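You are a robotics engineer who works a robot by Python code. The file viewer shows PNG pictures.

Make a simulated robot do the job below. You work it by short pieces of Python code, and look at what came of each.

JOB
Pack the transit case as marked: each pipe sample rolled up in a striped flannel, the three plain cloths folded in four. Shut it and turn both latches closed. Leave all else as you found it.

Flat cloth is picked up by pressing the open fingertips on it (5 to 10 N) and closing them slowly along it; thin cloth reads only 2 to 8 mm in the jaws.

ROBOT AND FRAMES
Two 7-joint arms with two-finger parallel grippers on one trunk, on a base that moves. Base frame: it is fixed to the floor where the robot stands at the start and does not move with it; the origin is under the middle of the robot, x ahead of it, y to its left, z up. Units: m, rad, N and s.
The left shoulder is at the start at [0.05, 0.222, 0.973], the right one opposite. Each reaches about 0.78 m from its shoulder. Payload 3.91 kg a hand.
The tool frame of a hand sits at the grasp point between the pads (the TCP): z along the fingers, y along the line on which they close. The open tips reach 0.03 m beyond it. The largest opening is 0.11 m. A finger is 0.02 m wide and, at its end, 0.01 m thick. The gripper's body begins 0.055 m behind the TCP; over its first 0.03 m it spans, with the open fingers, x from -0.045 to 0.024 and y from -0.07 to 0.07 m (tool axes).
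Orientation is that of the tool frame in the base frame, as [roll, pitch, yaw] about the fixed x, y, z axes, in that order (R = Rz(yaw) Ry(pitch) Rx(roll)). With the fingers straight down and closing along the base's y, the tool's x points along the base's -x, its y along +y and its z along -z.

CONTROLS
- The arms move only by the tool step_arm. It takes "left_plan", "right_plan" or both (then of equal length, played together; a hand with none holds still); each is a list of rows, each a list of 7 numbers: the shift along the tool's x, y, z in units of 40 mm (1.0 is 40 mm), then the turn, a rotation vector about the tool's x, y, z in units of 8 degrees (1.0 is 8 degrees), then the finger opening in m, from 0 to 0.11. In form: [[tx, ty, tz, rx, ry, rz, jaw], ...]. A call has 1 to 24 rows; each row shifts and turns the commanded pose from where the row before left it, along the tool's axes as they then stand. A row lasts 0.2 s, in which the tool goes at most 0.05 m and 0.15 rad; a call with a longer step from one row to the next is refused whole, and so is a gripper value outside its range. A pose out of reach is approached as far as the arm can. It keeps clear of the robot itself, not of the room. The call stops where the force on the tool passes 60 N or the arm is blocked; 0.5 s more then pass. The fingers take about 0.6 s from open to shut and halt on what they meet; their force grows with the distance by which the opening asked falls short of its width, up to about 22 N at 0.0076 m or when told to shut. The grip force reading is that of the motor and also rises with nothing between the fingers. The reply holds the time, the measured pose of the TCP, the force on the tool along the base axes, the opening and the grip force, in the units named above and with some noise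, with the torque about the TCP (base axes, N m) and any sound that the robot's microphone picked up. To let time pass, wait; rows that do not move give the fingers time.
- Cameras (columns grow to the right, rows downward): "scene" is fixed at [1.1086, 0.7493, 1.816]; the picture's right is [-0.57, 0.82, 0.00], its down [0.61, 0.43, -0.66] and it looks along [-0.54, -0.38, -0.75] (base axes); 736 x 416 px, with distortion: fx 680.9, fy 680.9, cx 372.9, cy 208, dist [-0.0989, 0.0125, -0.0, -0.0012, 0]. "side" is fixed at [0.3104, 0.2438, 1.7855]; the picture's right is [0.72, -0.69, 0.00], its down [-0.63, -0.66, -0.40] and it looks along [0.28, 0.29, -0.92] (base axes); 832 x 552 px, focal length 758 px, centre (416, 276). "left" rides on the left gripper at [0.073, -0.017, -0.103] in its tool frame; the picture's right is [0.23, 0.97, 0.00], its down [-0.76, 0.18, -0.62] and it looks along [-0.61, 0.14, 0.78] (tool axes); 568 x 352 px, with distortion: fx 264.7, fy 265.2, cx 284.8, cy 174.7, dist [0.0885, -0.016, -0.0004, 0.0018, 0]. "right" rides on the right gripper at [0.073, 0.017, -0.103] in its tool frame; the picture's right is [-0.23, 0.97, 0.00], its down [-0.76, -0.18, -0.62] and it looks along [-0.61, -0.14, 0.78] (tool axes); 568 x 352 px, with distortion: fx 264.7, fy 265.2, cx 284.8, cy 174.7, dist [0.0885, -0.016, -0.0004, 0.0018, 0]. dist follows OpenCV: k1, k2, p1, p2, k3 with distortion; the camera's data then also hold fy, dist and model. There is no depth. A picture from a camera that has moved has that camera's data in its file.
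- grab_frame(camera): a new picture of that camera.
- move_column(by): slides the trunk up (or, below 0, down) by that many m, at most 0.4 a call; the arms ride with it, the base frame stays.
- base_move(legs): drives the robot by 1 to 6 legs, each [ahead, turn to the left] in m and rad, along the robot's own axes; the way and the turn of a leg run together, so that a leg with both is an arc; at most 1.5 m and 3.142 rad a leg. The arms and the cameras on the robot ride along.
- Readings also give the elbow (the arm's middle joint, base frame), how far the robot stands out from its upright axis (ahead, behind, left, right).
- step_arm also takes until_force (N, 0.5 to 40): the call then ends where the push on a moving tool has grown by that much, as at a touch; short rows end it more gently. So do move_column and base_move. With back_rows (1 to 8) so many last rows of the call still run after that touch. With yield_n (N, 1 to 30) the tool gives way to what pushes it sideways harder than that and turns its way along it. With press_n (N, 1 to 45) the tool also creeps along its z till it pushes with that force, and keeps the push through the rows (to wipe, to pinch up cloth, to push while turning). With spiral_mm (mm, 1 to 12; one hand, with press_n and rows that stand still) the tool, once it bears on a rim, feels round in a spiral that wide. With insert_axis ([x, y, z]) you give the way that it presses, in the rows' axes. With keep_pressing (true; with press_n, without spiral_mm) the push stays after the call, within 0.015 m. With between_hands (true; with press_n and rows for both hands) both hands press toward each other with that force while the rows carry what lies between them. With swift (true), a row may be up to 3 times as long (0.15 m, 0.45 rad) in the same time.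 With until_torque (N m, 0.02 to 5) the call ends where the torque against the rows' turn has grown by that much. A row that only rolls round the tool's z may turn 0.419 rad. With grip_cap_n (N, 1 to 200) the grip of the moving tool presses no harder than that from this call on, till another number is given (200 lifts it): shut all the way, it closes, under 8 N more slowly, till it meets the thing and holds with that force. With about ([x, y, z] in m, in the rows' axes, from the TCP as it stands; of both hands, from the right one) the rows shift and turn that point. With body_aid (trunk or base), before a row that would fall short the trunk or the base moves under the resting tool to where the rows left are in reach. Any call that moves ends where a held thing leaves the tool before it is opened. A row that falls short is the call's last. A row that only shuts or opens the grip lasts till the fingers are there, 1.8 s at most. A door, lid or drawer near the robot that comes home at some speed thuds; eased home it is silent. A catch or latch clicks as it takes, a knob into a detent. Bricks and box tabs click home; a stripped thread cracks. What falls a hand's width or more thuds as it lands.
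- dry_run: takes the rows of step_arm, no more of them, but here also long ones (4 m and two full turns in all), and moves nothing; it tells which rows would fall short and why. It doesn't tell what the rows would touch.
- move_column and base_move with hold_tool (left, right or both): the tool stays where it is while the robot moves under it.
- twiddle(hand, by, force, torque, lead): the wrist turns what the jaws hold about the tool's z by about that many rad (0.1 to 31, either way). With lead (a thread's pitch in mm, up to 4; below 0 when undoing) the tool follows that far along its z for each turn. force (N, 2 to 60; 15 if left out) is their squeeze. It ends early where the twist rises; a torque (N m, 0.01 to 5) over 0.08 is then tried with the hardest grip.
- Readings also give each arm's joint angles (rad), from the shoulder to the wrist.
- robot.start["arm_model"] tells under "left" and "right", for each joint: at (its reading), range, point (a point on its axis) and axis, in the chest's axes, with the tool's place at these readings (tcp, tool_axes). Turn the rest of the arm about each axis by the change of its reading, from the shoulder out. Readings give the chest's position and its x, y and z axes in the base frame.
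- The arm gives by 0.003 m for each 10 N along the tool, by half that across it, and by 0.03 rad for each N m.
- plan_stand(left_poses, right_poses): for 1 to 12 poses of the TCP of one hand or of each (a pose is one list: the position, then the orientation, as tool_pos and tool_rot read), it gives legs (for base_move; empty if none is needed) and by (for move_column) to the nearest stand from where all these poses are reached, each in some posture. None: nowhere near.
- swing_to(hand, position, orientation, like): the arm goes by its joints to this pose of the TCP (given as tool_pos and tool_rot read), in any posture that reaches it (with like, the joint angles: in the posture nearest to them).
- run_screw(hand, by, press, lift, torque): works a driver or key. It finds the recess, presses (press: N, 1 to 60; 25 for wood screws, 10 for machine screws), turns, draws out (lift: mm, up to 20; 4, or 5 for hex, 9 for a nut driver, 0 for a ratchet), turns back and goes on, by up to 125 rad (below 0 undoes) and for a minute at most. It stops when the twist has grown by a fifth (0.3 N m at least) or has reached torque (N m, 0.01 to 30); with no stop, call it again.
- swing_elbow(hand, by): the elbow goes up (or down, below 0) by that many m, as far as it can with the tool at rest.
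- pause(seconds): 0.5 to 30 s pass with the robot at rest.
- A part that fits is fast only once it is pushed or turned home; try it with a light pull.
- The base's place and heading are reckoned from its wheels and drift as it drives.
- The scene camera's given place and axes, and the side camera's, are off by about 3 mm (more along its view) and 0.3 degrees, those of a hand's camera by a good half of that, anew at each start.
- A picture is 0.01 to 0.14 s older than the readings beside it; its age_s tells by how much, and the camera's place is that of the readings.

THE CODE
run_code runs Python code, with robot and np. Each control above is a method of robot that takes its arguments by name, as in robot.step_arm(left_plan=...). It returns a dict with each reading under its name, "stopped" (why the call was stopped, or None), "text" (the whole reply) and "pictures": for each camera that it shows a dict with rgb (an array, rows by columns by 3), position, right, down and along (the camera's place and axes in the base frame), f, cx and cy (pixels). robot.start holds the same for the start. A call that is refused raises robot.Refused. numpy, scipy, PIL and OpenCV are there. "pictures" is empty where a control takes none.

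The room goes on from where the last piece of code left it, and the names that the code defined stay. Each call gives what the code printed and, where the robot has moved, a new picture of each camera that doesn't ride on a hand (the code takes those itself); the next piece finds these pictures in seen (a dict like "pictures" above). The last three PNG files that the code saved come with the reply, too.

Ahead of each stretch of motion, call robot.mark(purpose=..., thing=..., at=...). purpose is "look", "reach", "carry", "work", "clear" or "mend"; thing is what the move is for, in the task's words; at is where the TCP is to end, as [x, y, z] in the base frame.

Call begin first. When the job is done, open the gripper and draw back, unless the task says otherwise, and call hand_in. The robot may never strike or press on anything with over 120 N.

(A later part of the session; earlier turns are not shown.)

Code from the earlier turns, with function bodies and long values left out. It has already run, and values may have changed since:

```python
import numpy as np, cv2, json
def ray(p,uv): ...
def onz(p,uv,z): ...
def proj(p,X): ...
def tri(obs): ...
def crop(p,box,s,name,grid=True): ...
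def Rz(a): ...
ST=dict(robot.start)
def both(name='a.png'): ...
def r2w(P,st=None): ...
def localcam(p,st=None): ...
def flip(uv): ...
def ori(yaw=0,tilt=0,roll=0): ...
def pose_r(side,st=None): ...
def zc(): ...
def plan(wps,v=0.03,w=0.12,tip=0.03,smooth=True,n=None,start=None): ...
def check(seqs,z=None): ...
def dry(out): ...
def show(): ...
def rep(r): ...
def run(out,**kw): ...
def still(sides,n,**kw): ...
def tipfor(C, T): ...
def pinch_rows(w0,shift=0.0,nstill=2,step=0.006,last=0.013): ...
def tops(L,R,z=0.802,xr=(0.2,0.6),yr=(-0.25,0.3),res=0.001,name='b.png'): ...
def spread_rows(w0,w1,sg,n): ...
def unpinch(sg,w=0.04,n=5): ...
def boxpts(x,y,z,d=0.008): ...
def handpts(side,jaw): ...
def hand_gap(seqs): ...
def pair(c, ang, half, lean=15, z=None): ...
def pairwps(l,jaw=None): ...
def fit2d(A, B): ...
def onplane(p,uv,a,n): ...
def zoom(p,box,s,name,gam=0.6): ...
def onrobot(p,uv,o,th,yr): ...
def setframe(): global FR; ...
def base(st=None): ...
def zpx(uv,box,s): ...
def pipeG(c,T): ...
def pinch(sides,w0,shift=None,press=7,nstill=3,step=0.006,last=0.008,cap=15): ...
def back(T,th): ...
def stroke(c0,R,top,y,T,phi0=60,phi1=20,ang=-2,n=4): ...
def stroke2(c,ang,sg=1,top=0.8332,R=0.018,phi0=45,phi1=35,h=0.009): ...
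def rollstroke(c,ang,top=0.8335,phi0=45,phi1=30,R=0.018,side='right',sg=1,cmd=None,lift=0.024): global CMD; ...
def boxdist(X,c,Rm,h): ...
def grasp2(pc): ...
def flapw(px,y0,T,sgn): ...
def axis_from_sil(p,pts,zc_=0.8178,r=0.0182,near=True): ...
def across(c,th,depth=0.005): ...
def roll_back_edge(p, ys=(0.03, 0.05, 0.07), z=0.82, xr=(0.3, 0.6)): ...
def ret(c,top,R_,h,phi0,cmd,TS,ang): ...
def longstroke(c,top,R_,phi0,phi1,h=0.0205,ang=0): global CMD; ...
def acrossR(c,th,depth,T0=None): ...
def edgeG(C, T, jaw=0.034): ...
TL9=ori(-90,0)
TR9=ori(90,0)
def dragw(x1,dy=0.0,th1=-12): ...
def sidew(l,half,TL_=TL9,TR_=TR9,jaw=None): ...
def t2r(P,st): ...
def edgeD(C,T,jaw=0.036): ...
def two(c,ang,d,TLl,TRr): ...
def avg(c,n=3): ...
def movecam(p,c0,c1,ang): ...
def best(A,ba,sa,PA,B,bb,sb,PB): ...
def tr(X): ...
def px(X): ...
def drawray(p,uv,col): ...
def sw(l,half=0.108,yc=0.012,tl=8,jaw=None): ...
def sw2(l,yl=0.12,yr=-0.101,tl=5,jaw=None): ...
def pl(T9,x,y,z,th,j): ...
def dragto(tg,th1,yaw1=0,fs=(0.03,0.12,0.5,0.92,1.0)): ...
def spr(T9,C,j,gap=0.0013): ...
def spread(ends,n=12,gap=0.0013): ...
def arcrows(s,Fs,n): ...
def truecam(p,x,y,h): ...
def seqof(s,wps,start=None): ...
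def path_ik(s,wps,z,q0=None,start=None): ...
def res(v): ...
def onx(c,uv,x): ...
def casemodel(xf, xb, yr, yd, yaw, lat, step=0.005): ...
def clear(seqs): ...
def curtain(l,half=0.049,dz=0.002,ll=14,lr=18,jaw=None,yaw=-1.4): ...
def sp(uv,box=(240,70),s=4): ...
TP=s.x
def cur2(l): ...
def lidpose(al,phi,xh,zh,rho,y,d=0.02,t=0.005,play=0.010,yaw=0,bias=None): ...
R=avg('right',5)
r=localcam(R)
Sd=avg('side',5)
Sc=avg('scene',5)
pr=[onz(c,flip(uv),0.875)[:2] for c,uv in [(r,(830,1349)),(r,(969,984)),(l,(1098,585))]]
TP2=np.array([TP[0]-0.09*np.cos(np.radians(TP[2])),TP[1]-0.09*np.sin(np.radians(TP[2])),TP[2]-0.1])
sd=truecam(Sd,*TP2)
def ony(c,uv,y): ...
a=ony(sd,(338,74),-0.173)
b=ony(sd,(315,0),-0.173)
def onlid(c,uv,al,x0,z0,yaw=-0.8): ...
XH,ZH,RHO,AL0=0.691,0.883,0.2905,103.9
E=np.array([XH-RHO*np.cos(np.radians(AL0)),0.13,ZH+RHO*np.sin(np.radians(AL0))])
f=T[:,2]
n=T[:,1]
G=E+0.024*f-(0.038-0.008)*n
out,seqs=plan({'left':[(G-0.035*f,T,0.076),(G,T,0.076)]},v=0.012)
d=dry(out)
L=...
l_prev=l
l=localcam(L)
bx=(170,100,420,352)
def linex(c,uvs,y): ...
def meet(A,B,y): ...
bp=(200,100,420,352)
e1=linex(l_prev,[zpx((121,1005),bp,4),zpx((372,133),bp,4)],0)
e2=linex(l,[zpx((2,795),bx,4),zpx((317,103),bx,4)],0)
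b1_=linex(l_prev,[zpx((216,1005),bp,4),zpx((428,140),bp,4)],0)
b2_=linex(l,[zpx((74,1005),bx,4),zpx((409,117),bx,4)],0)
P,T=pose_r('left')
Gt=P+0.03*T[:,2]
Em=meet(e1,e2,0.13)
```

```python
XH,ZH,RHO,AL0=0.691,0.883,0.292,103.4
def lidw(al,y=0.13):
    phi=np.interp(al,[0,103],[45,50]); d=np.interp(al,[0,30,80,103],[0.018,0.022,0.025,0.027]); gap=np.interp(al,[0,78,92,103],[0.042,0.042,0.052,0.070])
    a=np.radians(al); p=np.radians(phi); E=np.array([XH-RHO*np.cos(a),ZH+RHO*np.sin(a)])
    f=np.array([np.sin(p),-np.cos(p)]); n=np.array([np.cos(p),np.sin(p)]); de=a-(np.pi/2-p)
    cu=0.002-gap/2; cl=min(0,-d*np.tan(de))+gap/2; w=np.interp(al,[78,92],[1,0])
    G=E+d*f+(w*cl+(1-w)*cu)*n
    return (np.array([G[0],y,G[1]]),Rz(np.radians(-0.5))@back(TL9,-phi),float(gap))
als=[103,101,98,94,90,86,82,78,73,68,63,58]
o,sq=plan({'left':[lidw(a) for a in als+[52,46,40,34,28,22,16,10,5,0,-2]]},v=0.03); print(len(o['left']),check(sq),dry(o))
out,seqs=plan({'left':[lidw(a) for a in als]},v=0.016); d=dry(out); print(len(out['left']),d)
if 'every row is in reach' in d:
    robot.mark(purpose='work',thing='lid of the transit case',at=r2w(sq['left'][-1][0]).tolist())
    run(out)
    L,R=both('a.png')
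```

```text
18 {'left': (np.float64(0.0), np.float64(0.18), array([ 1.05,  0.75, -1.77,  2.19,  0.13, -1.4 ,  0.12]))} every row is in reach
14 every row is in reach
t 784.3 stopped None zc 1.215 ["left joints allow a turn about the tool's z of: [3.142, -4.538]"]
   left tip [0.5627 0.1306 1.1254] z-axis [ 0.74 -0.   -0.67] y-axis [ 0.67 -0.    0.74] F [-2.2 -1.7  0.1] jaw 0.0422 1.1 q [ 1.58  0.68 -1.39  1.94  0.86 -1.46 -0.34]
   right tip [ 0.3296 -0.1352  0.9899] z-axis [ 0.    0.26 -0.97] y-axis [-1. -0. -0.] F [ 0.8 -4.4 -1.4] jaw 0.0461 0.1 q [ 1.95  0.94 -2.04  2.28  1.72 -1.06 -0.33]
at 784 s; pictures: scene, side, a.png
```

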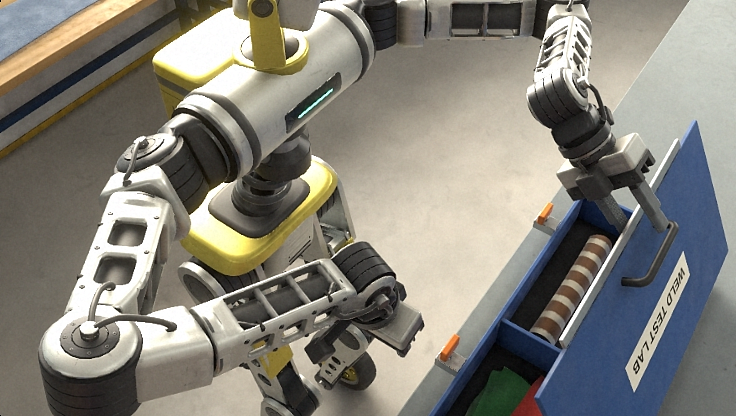

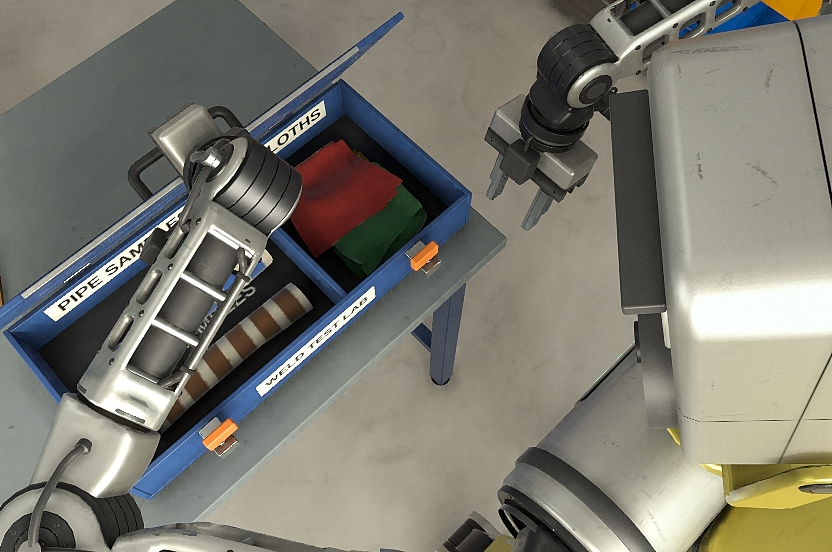

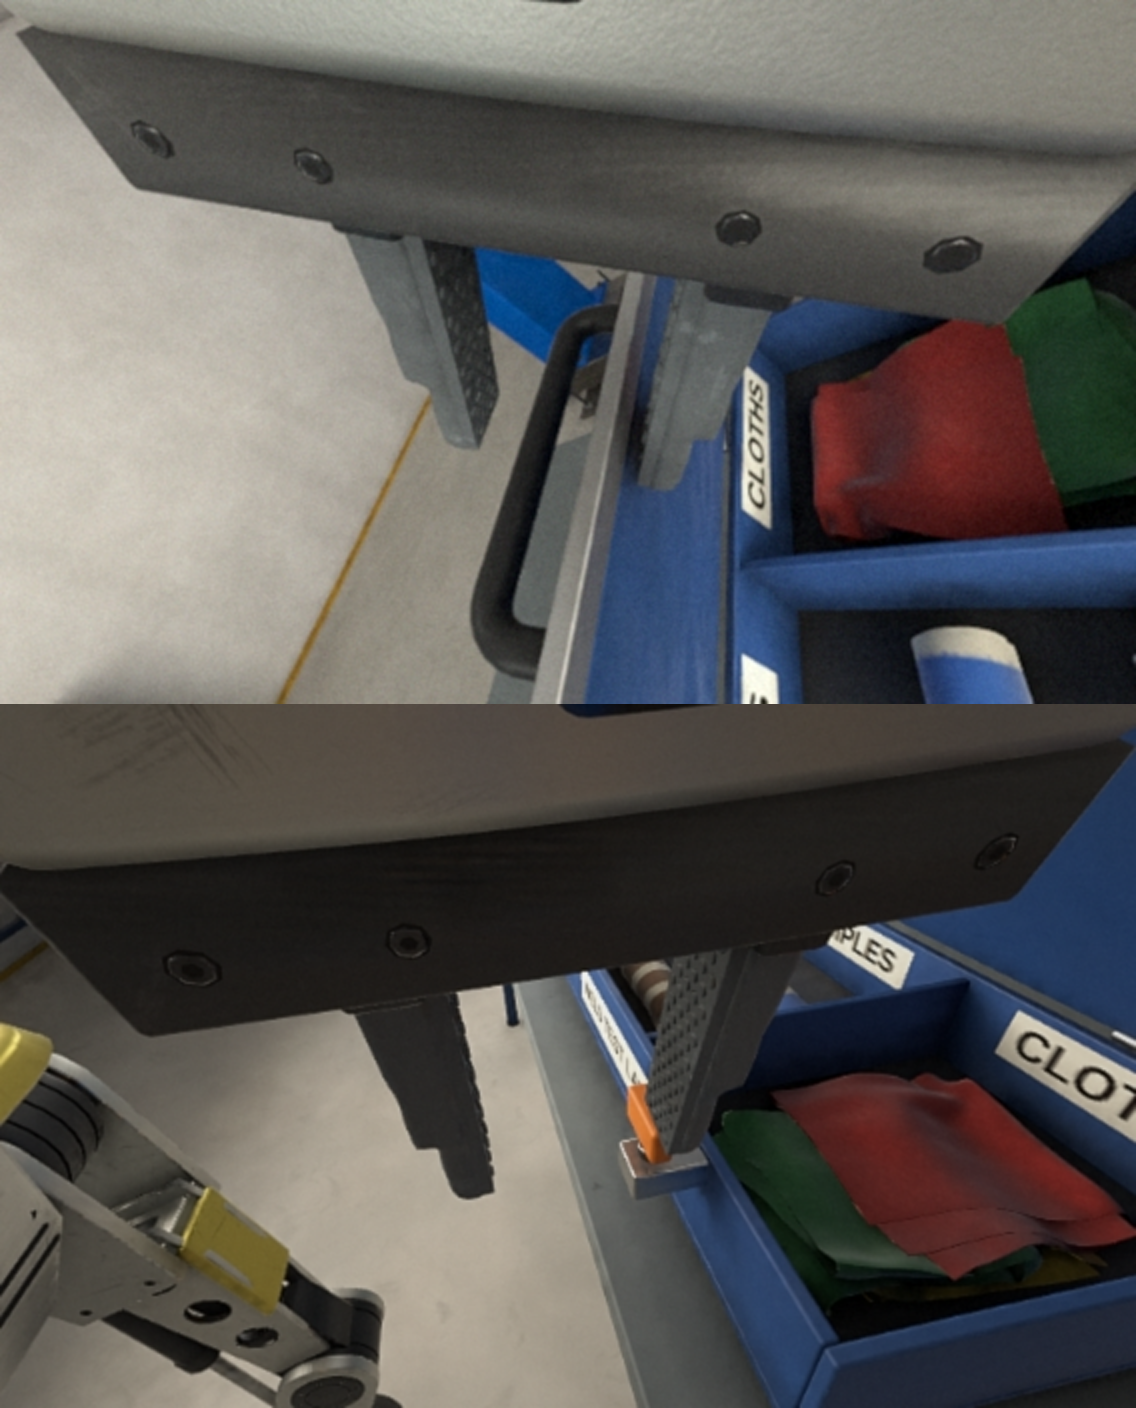

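```python
L=avg('left',4); l=localcam(L); Sd=avg('side',4); Sc=avg('scene',4); sd=truecam(Sd,*TP2); sc=truecam(Sc,*TP2)
crop(Sc['rgb'],(540,110,736,360),4,'a.png',False); zoom(L,(200,120,380,352),4,'b.png',0.7)
h1=tri([(l,flip((492,622))),(sd,(133,171)),(sc,(675,227))]); h2=tri([(l,flip((574,322))),(sd,(222,110)),(sc,(647,283))]); print(h1,h2)
c1=tri([(sd,(400,12)),(sc,(536,397))]); c2=tri([(sd,(350,48)),(sc,(562,346))]); c3=tri([(sd,(24,293)),(sc,(677,140))]); print('corner',c1,'\nlip ends',c2,c3)
for X in (h1[0],h2[0],c1[0],c2[0],c3[0]):
    v=np.array([XH-X[0],X[2]-ZH]); print(np.linalg.norm(v).round(4),np.degrees(np.arctan2(v[1],v[0])).round(1))
```

```text
(array([0.601 , 0.1732, 1.1101]), [array([ 4.6, -3.8]), array([-0.3, -1.1]), array([-2.4,  1.2])]) (array([0.5974, 0.0585, 1.1126]), [array([ 1.2, -4.1]), array([-0.9, -3.6]), array([-3.9, -0.5])])
corner (array([ 0.5512, -0.1656,  1.1195]), [array([0.5, 0.2]), array([ 0.6, -0. ])]) 
lip ends (array([ 0.5499, -0.0899,  1.1217]), [array([1.9, 0.7]), array([ 1.9, -0.3])]) (array([0.5505, 0.3289, 1.1294]), [array([-2.2, -0.8]), array([-1.3,  0.5])])
0.2443 68.4
0.248 67.8
0.2747 59.4
0.2773 59.4
0.2836 60.3
at 784 s; pictures: a.png, b.png
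```

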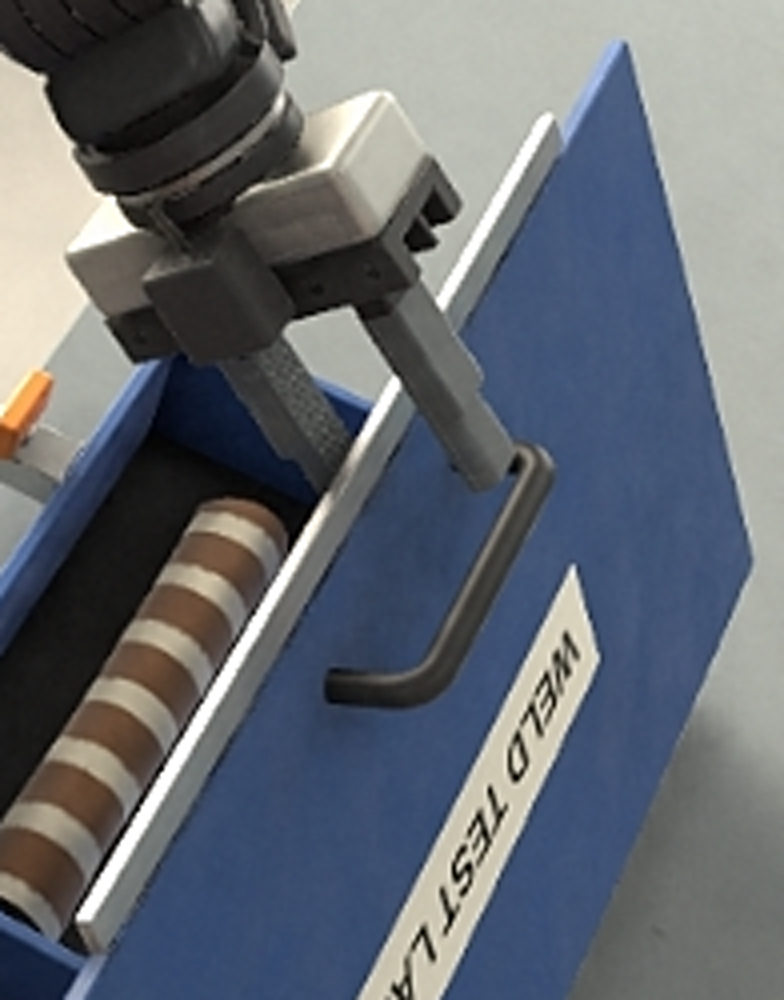

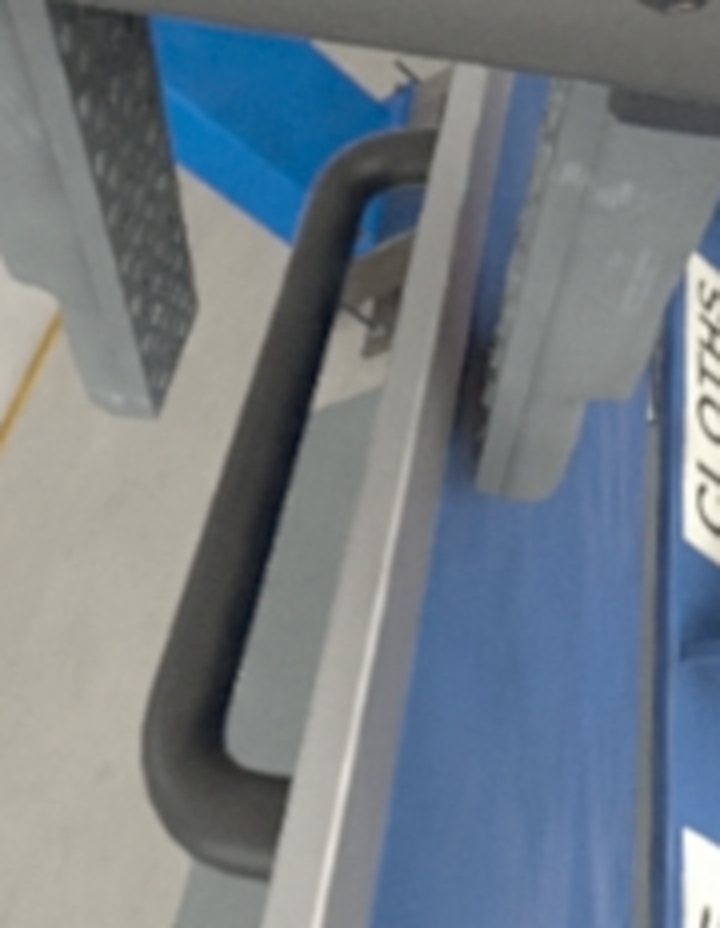

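```python
P,T=pose_r('left'); Gt=P+0.03*T[:,2]; j=ST['left_opening']
def zz(X): return ((proj(sc,X)-np.array([540,110])+0.5)*4).round(0)
print('upper tip corners',[zz(Gt+(j/2+a)*T[:,1]+b*T[:,0]) for a in (0,0.01) for b in (-0.01,0.01)])
for dep in (0,0.015,0.025,0.035):
    Ee=Gt-j/2*T[:,1]-dep*T[:,2]+dep*np.tan(np.radians(17))*T[:,1]
    print(dep,[zz(Ee+np.array([0,dy,0])) for dy in (-0.22,0,0.2)])
```

```text
upper tip corners [array([444., 484.]), array([463., 446.]), array([470., 478.]), array([489., 440.])]
0 [array([ 86., 962.]), array([347., 489.]), array([525., 157.])]
0.015 [array([ 70., 926.]), array([336., 453.]), array([516., 123.])]
0.025 [array([ 60., 901.]), array([328., 429.]), array([510., 100.])]
0.035 [array([ 49., 876.]), array([320., 404.]), array([504.,  77.])]
at 784 s; pictures: none, as the robot has not moved
```

```python
def lidw(al,y=0.13):
    phi=np.interp(al,[0,58],[47,47.8]); d=np.interp(al,[0,30,58],[0.018,0.022,0.0237]); gap=np.interp(al,[0,45,58],[0.034,0.034,0.042])
    a=np.radians(al); p=np.radians(phi); E=np.array([XH-RHO*np.cos(a),ZH+RHO*np.sin(a)])
    f=np.array([np.sin(p),-np.cos(p)]); n=np.array([np.cos(p),np.sin(p)]); de=a-(np.pi/2-p)
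    G=E+d*f+(min(0,-d*np.tan(de))+gap/2)*n
    return (np.array([G[0],y,G[1]]),Rz(np.radians(-0.5))@back(TL9,-phi),float(gap))
out,seqs=plan({'left':[lidw(a) for a in [52,46,40,34,28,22,16,11,7]]},v=0.02); d=dry(out); print(len(out['left']),check(seqs),d)
if 'every row is in reach' in d:
    run(out)
    L,R=both('a.png')
```

```text
13 {'left': (np.float64(0.0), np.float64(0.16), array([ 1.14,  0.77, -1.75,  2.3 ,  0.19, -1.49,  0.11]))} every row is in reach
t 787.4 stopped None zc 1.219 ["left joints allow a turn about the tool's z of: [3.84, -4.189]"]
   left tip [0.4258 0.1304 0.9178] z-axis [ 0.73 -0.01 -0.68] y-axis [ 0.68 -0.01  0.73] F [-3.6 -1.5 -2.1] jaw 0.035 1.8 q [ 1.13  0.78 -1.76  2.3   0.18 -1.48  0.11]
   right tip [ 0.3298 -0.1352  0.9898] z-axis [ 0.    0.26 -0.97] y-axis [-1. -0. -0.] F [-0.9 -3.9 -3. ] jaw 0.0461 0.0 q [ 1.94  0.94 -2.05  2.28  1.7  -1.05 -0.32]
at 787 s; pictures: scene, side, a.png
```

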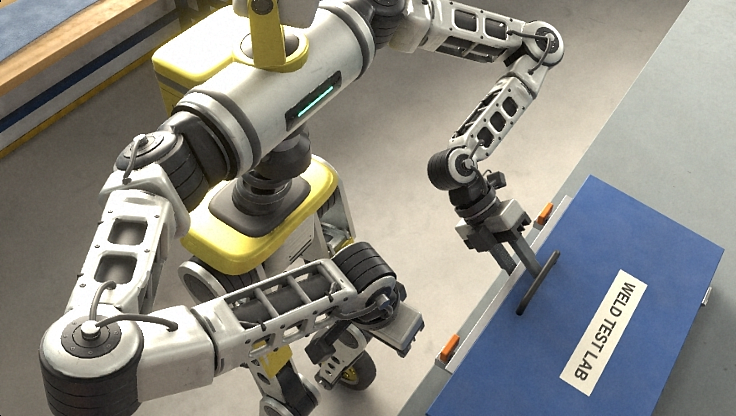

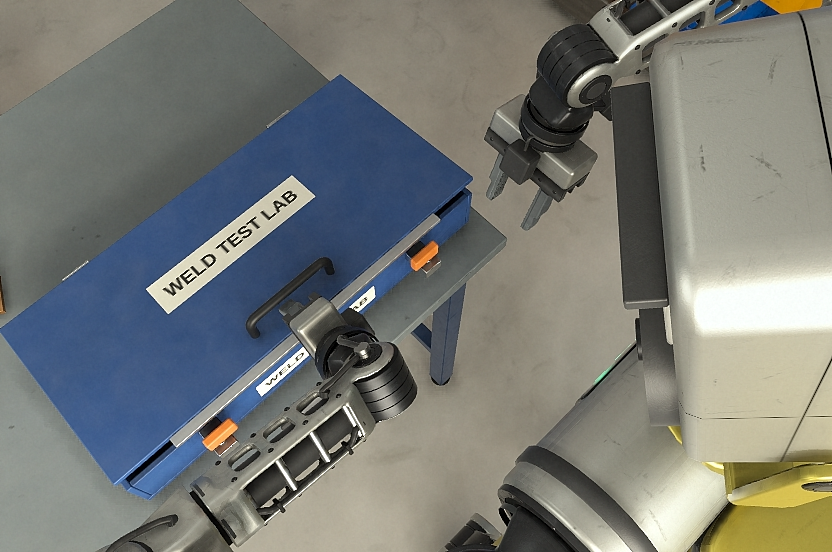

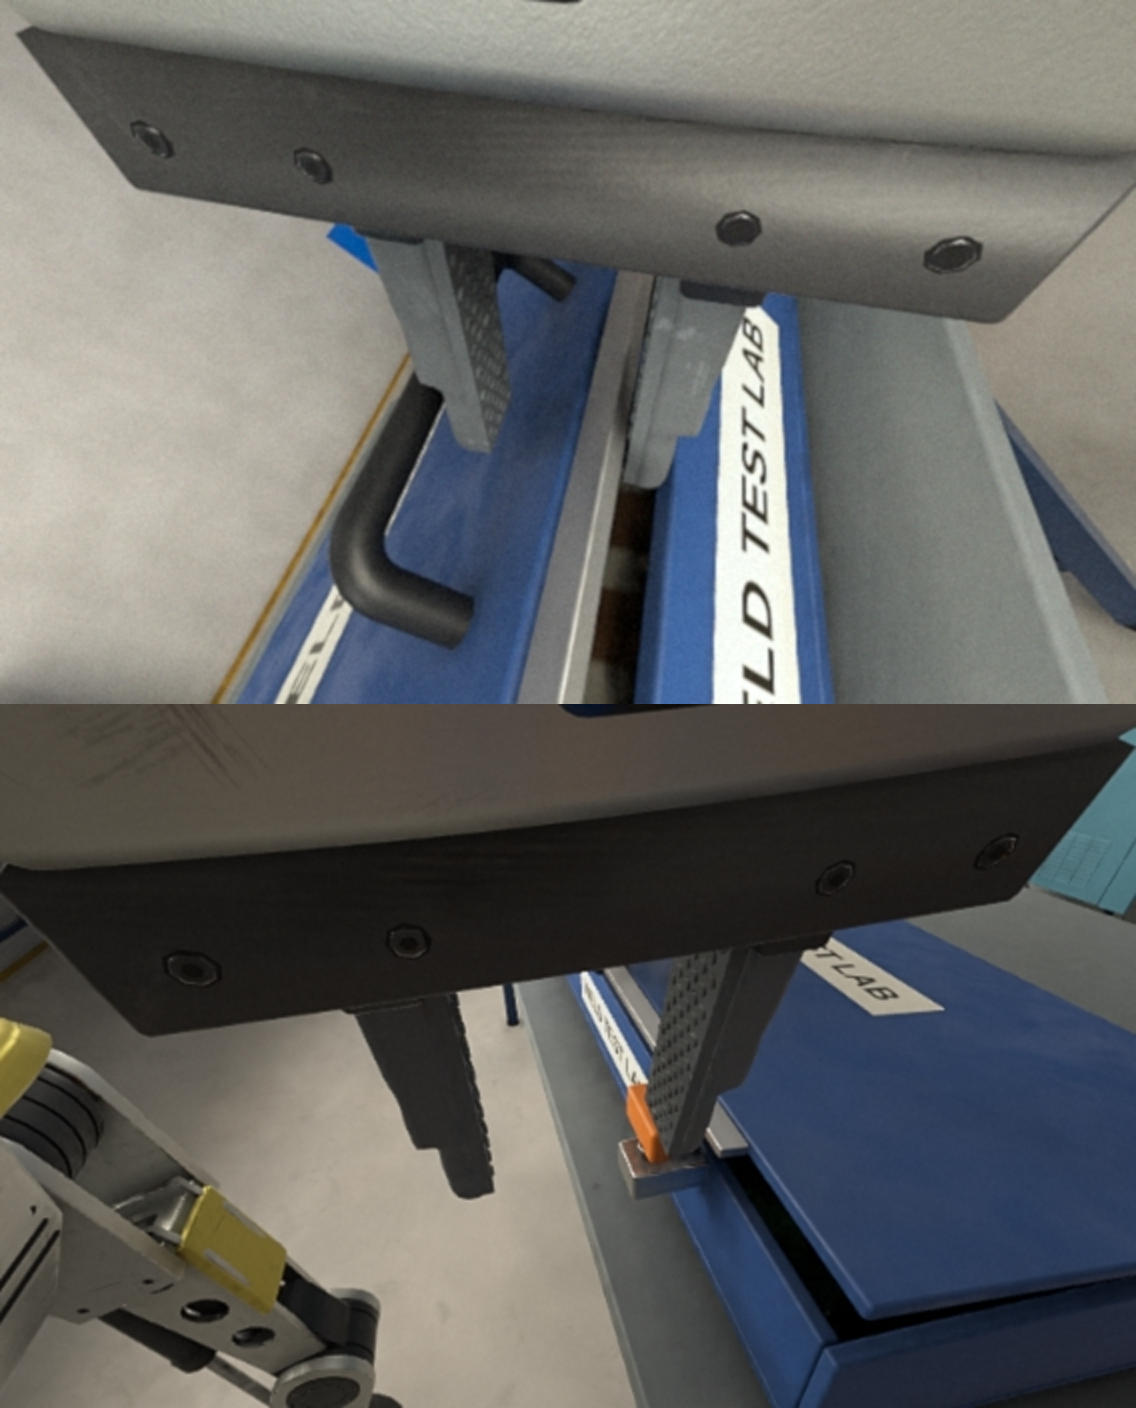

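```python
L=avg('left',5); l=localcam(L); bx=(250,150,430,352); zoom(L,bx,5,'a.png',0.7)
P,T=pose_r('left'); Gt=P+0.03*T[:,2]; j=ST['left_opening']; tipl=Gt-j/2*T[:,1]; print(tipl)
def zl(X): return ((np.array([567,351])-proj(l,X)-np.array(bx[:2])+0.5)*5).round(0)
print([zl(tipl+0.01*T[:,0]-dp*T[:,2]) for dp in (0,0.005,0.01,0.02)])
print('wall foot',onz(l,flip((835,703)),0.80),onz(l,flip((797,297)),0.80))
print('rim',onz(l,flip((660,703)),0.875),onz(l,flip((678,450)),0.875),onz(l,flip((636,703)),0.875))
```

```text
[0.4139 0.1305 0.905 ]
[array([300., 477.]), array([303., 456.]), array([307., 435.]), array([316., 387.])]
wall foot [0.414  0.1602 0.8   ] [ 0.415 -0.026  0.8  ]
rim [0.4197 0.1805 0.875 ] [0.4212 0.1097 0.875 ] [0.4274 0.181  0.875 ]
at 787 s; pictures: a.png
```

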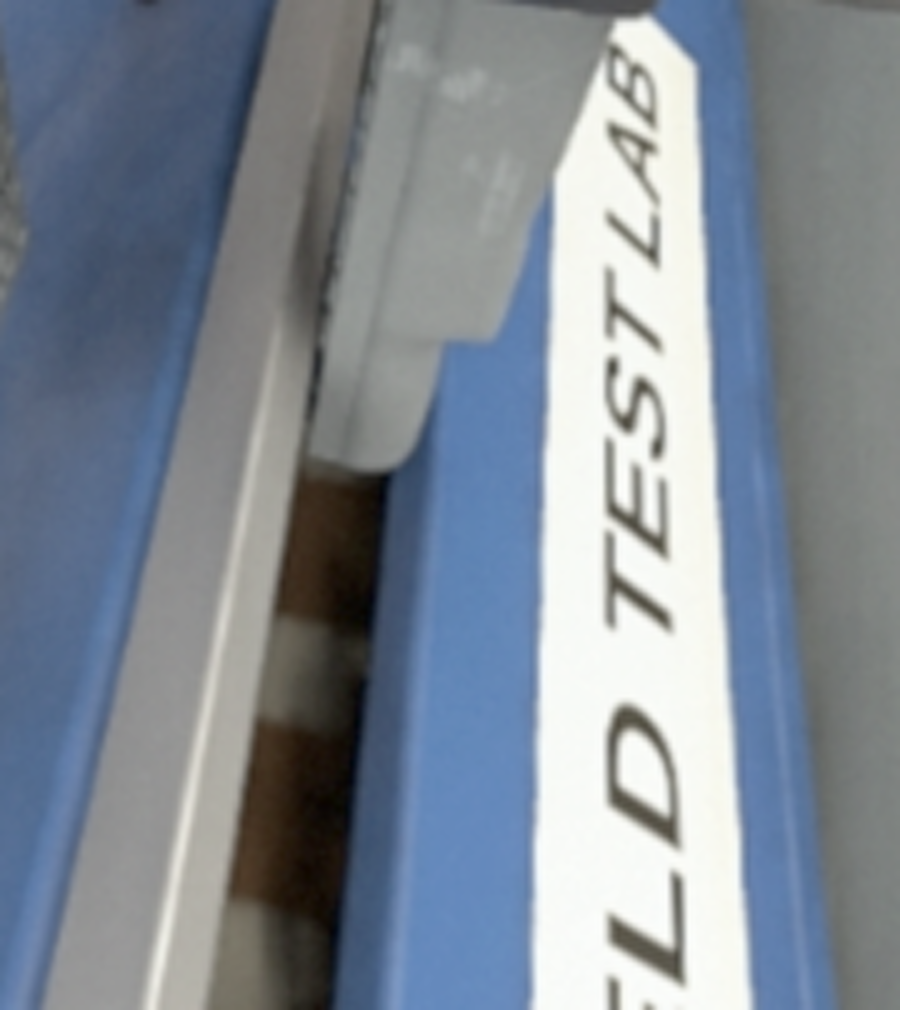

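```python
out,seqs=plan({'left':[lidw(a) for a in [4,1.5,0.2,-0.8,-1.4,-1.9]]},v=0.007); d=dry(out); print(len(out['left']),d)
if 'every row is in reach' in d:
    run(out)
    L,R=both('a.png')
```

```text
7 every row is in reach
t 789.3 stopped None zc 1.219 ["left joints allow a turn about the tool's z of: [3.84, -4.189]", 'heard: thud']
   left tip [0.4253 0.1293 0.8799] z-axis [ 0.74 -0.   -0.67] y-axis [ 0.67 -0.    0.74] F [-3.6  0.7  9.1] jaw 0.0355 2.9 q [ 1.04  0.74 -1.8   2.2   0.06 -1.43  0.16]
   right tip [ 0.3292 -0.1353  0.9898] z-axis [ 0.    0.26 -0.97] y-axis [-1. -0. -0.] F [-0.7 -2.8 -2.6] jaw 0.0461 0.1 q [ 1.94  0.94 -2.05  2.28  1.7  -1.05 -0.32]
at 789 s; pictures: scene, side, a.png
```

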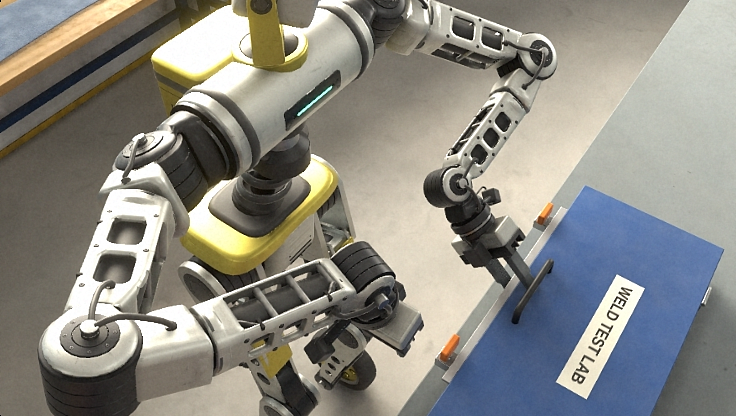

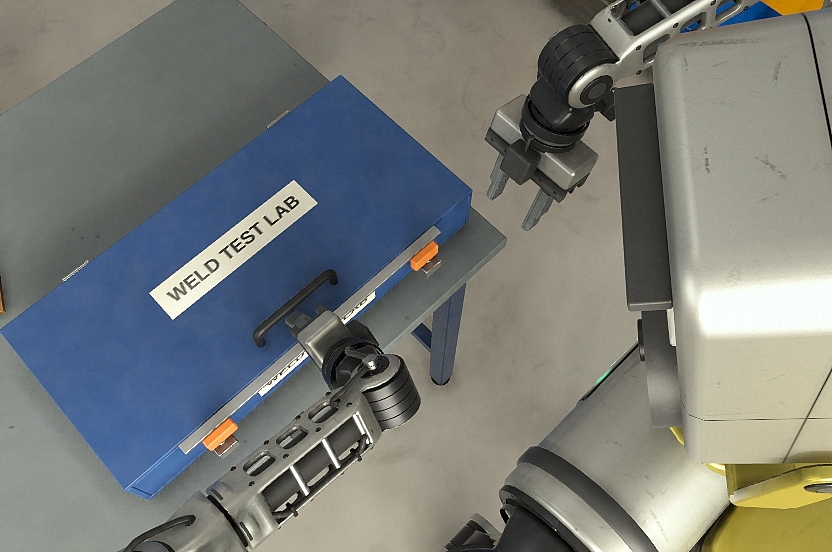

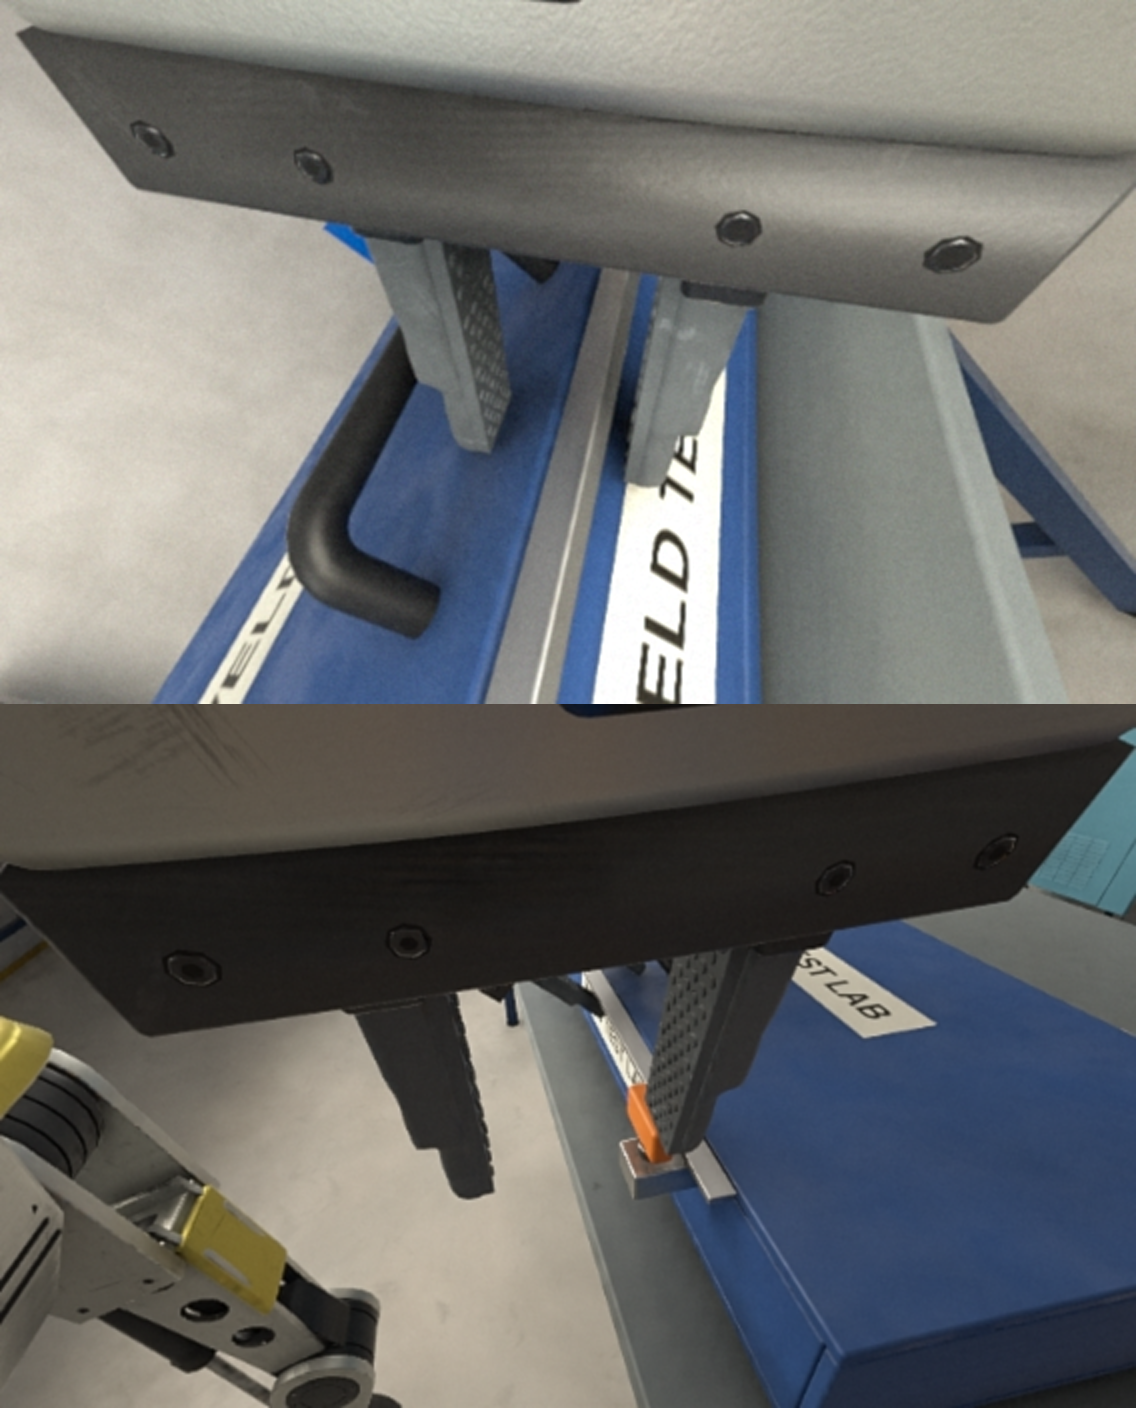

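```python
P,T=pose_r('left'); Gt=P+0.03*T[:,2]; Y=Rz(np.radians(-0.8))
wps={'left':[(Gt-0.035*T[:,2]+[0,0,0.002],T,0.036),([0.385,0.20,0.955],Y@back(TL9,-22),0.036),([0.392,0.283,0.94],Y@TL9,0.036)],
     'right':[([0.338,-0.122,0.985],ori(90,13),0.044),([0.368,-0.08,0.965],ori(90,6),0.04),([0.388,-0.048,0.94],Y@TR9,0.036)]}
out,seqs=plan(wps,v=0.02,w=0.1); d=dry(out); print(len(out['left']),check(seqs),hand_gap(seqs).min(),d)
if 'every row is in reach' in d:
    robot.mark(purpose='reach',thing='both latches',at=r2w([0.388,-0.048,0.925]).tolist())
    run(out)
    L=avg('left',4); R=avg('right',4); l=localcam(L); r=localcam(R)
    bL=(200,130,400,330); zoom(L,bL,5,'a.png',0.7); zoom(R,bL,5,'b.png',0.6)
```

```text
11 {'left': (np.float64(0.0), np.float64(0.1), array([ 1.34,  1.15, -1.5 ,  1.99,  1.43, -1.48, -0.74])), 'right': (np.float64(0.0), np.float64(0.26), array([ 1.81,  0.34, -2.04,  1.85,  1.7 , -1.14, -0.13]))} 0.153 every row is in reach
t 792.6 stopped None zc 1.218 ["left joints allow a turn about the tool's z of: [2.269, -3.665]", "right joints allow a turn about the tool's z of: [3.491, -2.793]"]
   left tip [0.3925 0.2842 0.9354] z-axis [-0.02 -0.   -1.  ] y-axis [ 1.   -0.02 -0.02] F [-0.2 -0.9  0.9] jaw 0.0342 0.1 q [ 1.35  1.13 -1.52  1.96  1.44 -1.48 -0.76]
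   right tip [ 0.3895 -0.048   0.9399] z-axis [-0.01 -0.   -1.  ] y-axis [-1.    0.02  0.01] F [ 1.8 -2.2 -0.3] jaw 0.0371 0.1 q [ 1.81  0.34 -2.04  1.84  1.7  -1.15 -0.14]
at 793 s; pictures: scene, side, a.png, b.png
```

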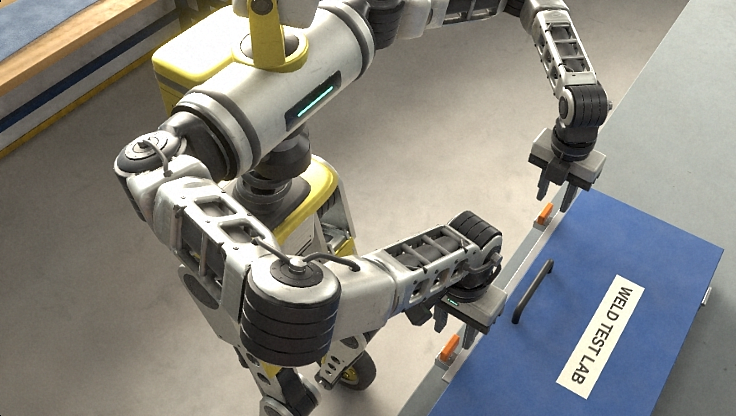

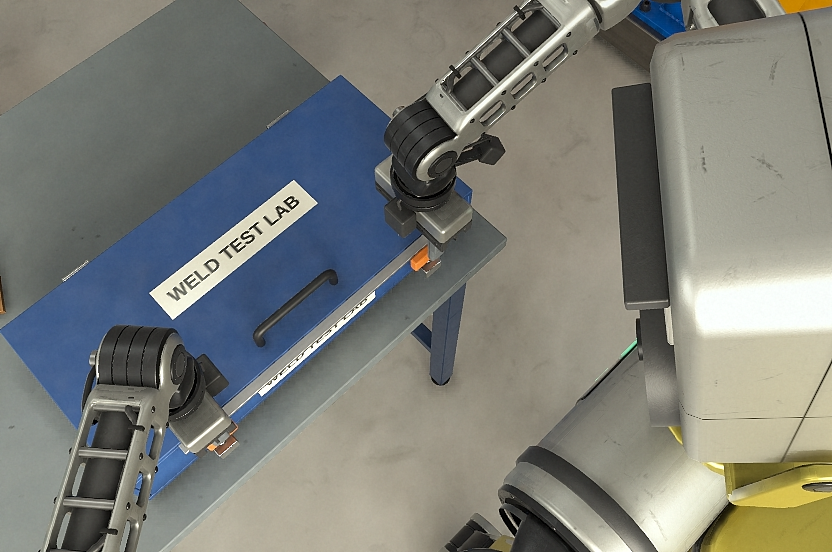

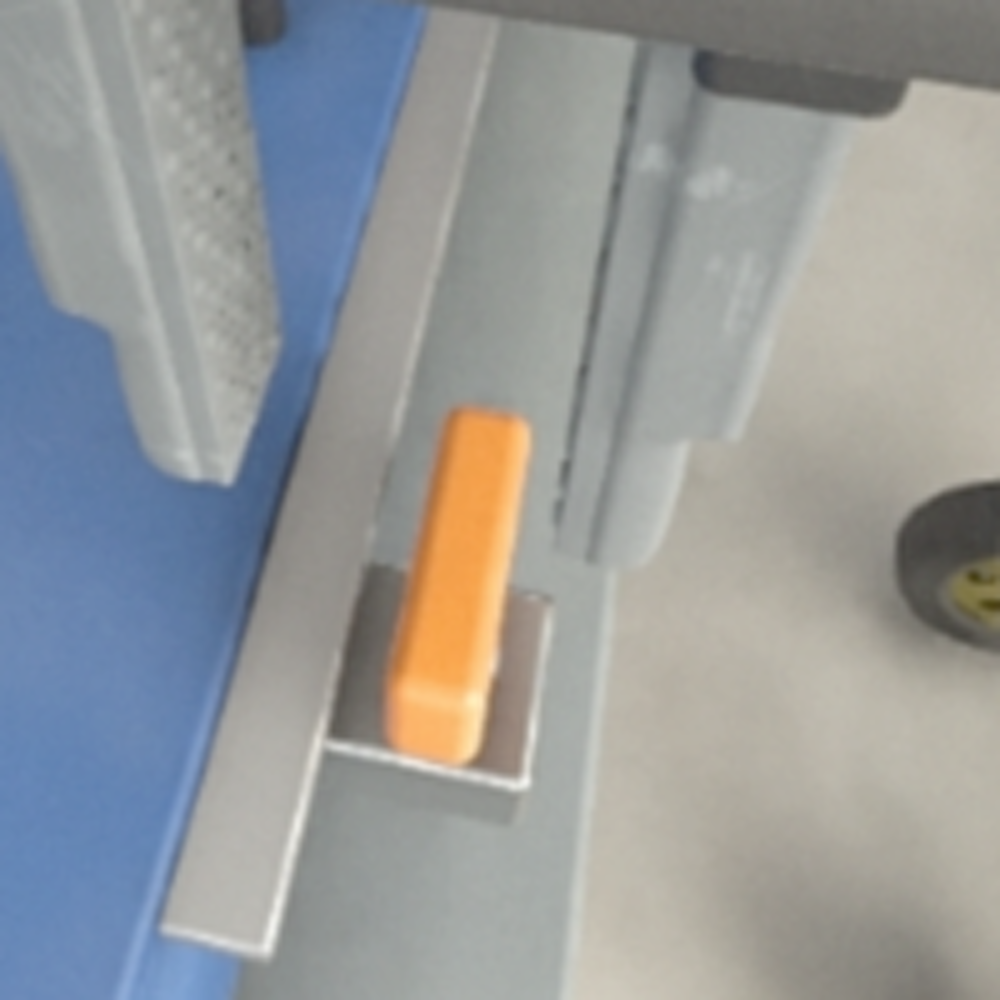

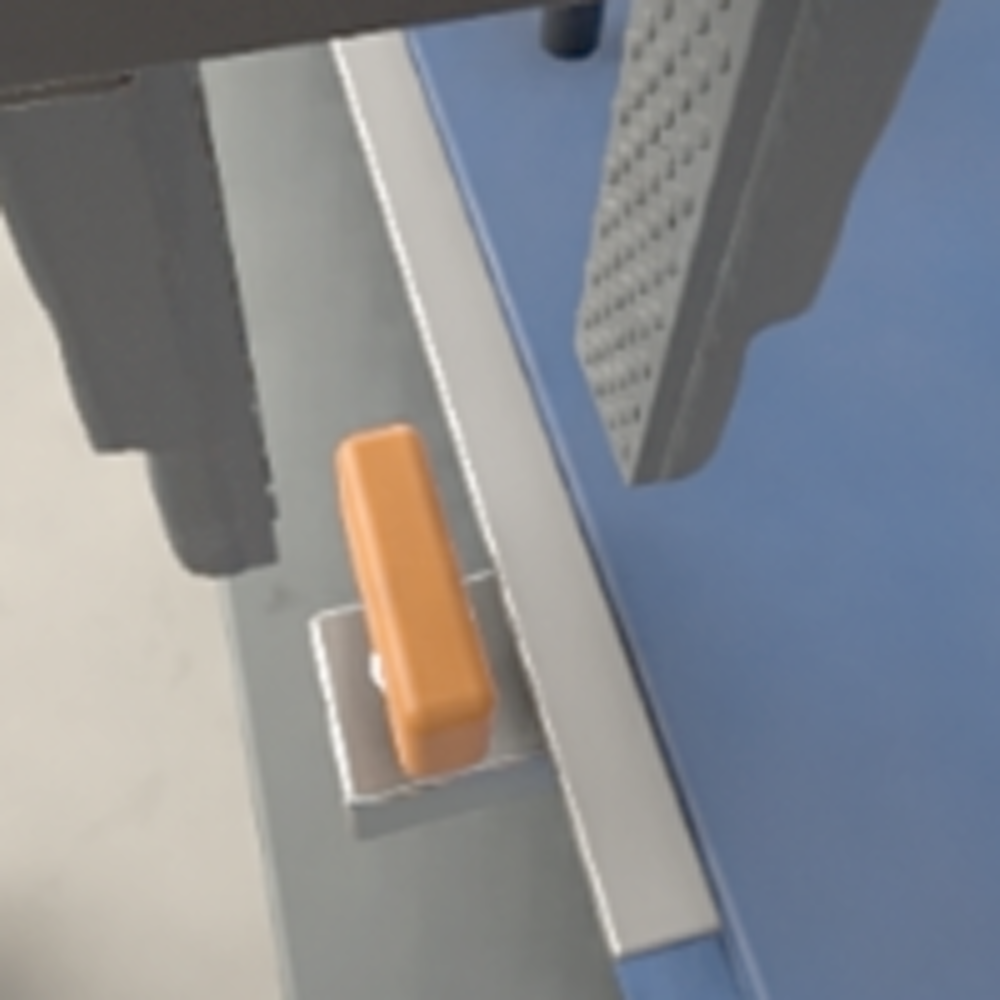

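```python
for nm,c,top_,br_,lip in [('L',l,[(490,410),(436,693)],[(550,598),(527,783)],[(165,930),(268,950)]),('R',r,[(375,431),(448,710)],[(313,618),(352,803)],[(620,955),(718,928)])]:
    for z in (0.866,0.872): 
        b=[onz(c,zpx(uv,bL,5),z) for uv in br_]; print(nm,'bracket',z,np.round(b,4).tolist(),np.mean(b,0).round(4))
    for z in (0.90,0.905,0.91,0.915):
        t=[onz(c,zpx(uv,bL,5),z) for uv in top_]; print(nm,z,np.mean(t,0).round(4),'len',np.linalg.norm(t[0]-t[1]).round(4),'dir',np.degrees(np.arctan2(*(t[1]-t[0])[[1,0]])).round(1))
    print(nm,'lip',[onz(c,zpx(uv,bL,5),0.881).round(4) for uv in lip])
# triangulate with the side camera's earlier clear view of the right bar
def s12(uv): return (395+(uv[0]+.5)/12-.5,225+(uv[1]+.5)/12-.5)
print('R top far',tri([(r,zpx((375,431),bL,5)),(sd,s12((225,437)))]),'\nR top near',tri([(r,zpx((448,710),bL,5)),(sd,s12((482,215)))]))
print('R bracket',tri([(r,zpx((313,618),bL,5)),(sd,s12((379,577)))]),tri([(r,zpx((352,803),bL,5)),(sd,s12((551,432)))]))
```

```text
L bracket 0.866 [[0.3717, 0.2661, 0.866], [0.371, 0.2945, 0.866]] [0.3713 0.2803 0.866 ]
L bracket 0.872 [[0.3719, 0.2687, 0.872], [0.3713, 0.2963, 0.872]] [0.3716 0.2825 0.872 ]
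L 0.9 [0.3856 0.2757 0.9   ] len 0.0422 dir 90.4
L 0.905 [0.3854 0.2781 0.905 ] len 0.0409 dir 90.4
L 0.91 [0.3852 0.2805 0.91  ] len 0.0397 dir 90.4
L 0.915 [0.385  0.2828 0.915 ] len 0.0384 dir 90.4
L lip [array([0.4136, 0.3257, 0.881 ]), array([0.4004, 0.3252, 0.881 ])]
R bracket 0.866 [[0.3761, -0.0344, 0.866], [0.3762, -0.0632, 0.866]] [ 0.3762 -0.0488  0.866 ]
R bracket 0.872 [[0.376, -0.0369, 0.872], [0.3761, -0.0649, 0.872]] [ 0.376  -0.0509  0.872 ]
R 0.9 [ 0.3899 -0.0438  0.9   ] len 0.042 dir -90.2
R 0.905 [ 0.3894 -0.046   0.905 ] len 0.0408 dir -90.2
R 0.91 [ 0.3888 -0.0483  0.91  ] len 0.0396 dir -90.2
R 0.915 [ 0.3883 -0.0505  0.915 ] len 0.0384 dir -90.2
R lip [array([ 0.4052, -0.0932,  0.881 ]), array([ 0.4184, -0.0934,  0.881 ])]
R top far (array([ 0.3896, -0.0267,  0.9072]), [array([-0.6,  0.3]), array([0.3, 0.2])]) 
R top near (array([ 0.3899, -0.066 ,  0.9043]), [array([-0.7,  0.5]), array([0.4, 0.2])])
R bracket (array([ 0.3765, -0.0376,  0.8744]), [array([-0.7,  0.5]), array([0.5, 0.2])]) (array([ 0.3766, -0.0645,  0.8716]), [array([-0.6,  0.5]), array([0.4, 0.2])])
at 793 s; pictures: none, as the robot has not moved
```

```python
crop(Sd['rgb'],(190,402,255,467),12,'a.png',False); crop(Sc['rgb'],(425,320,480,380),12,'b.png',False)
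zoom(L,(255,200,325,300),10,'c.png',0.9)
```

```text
at 793 s; pictures: a.png, b.png, c.png
```

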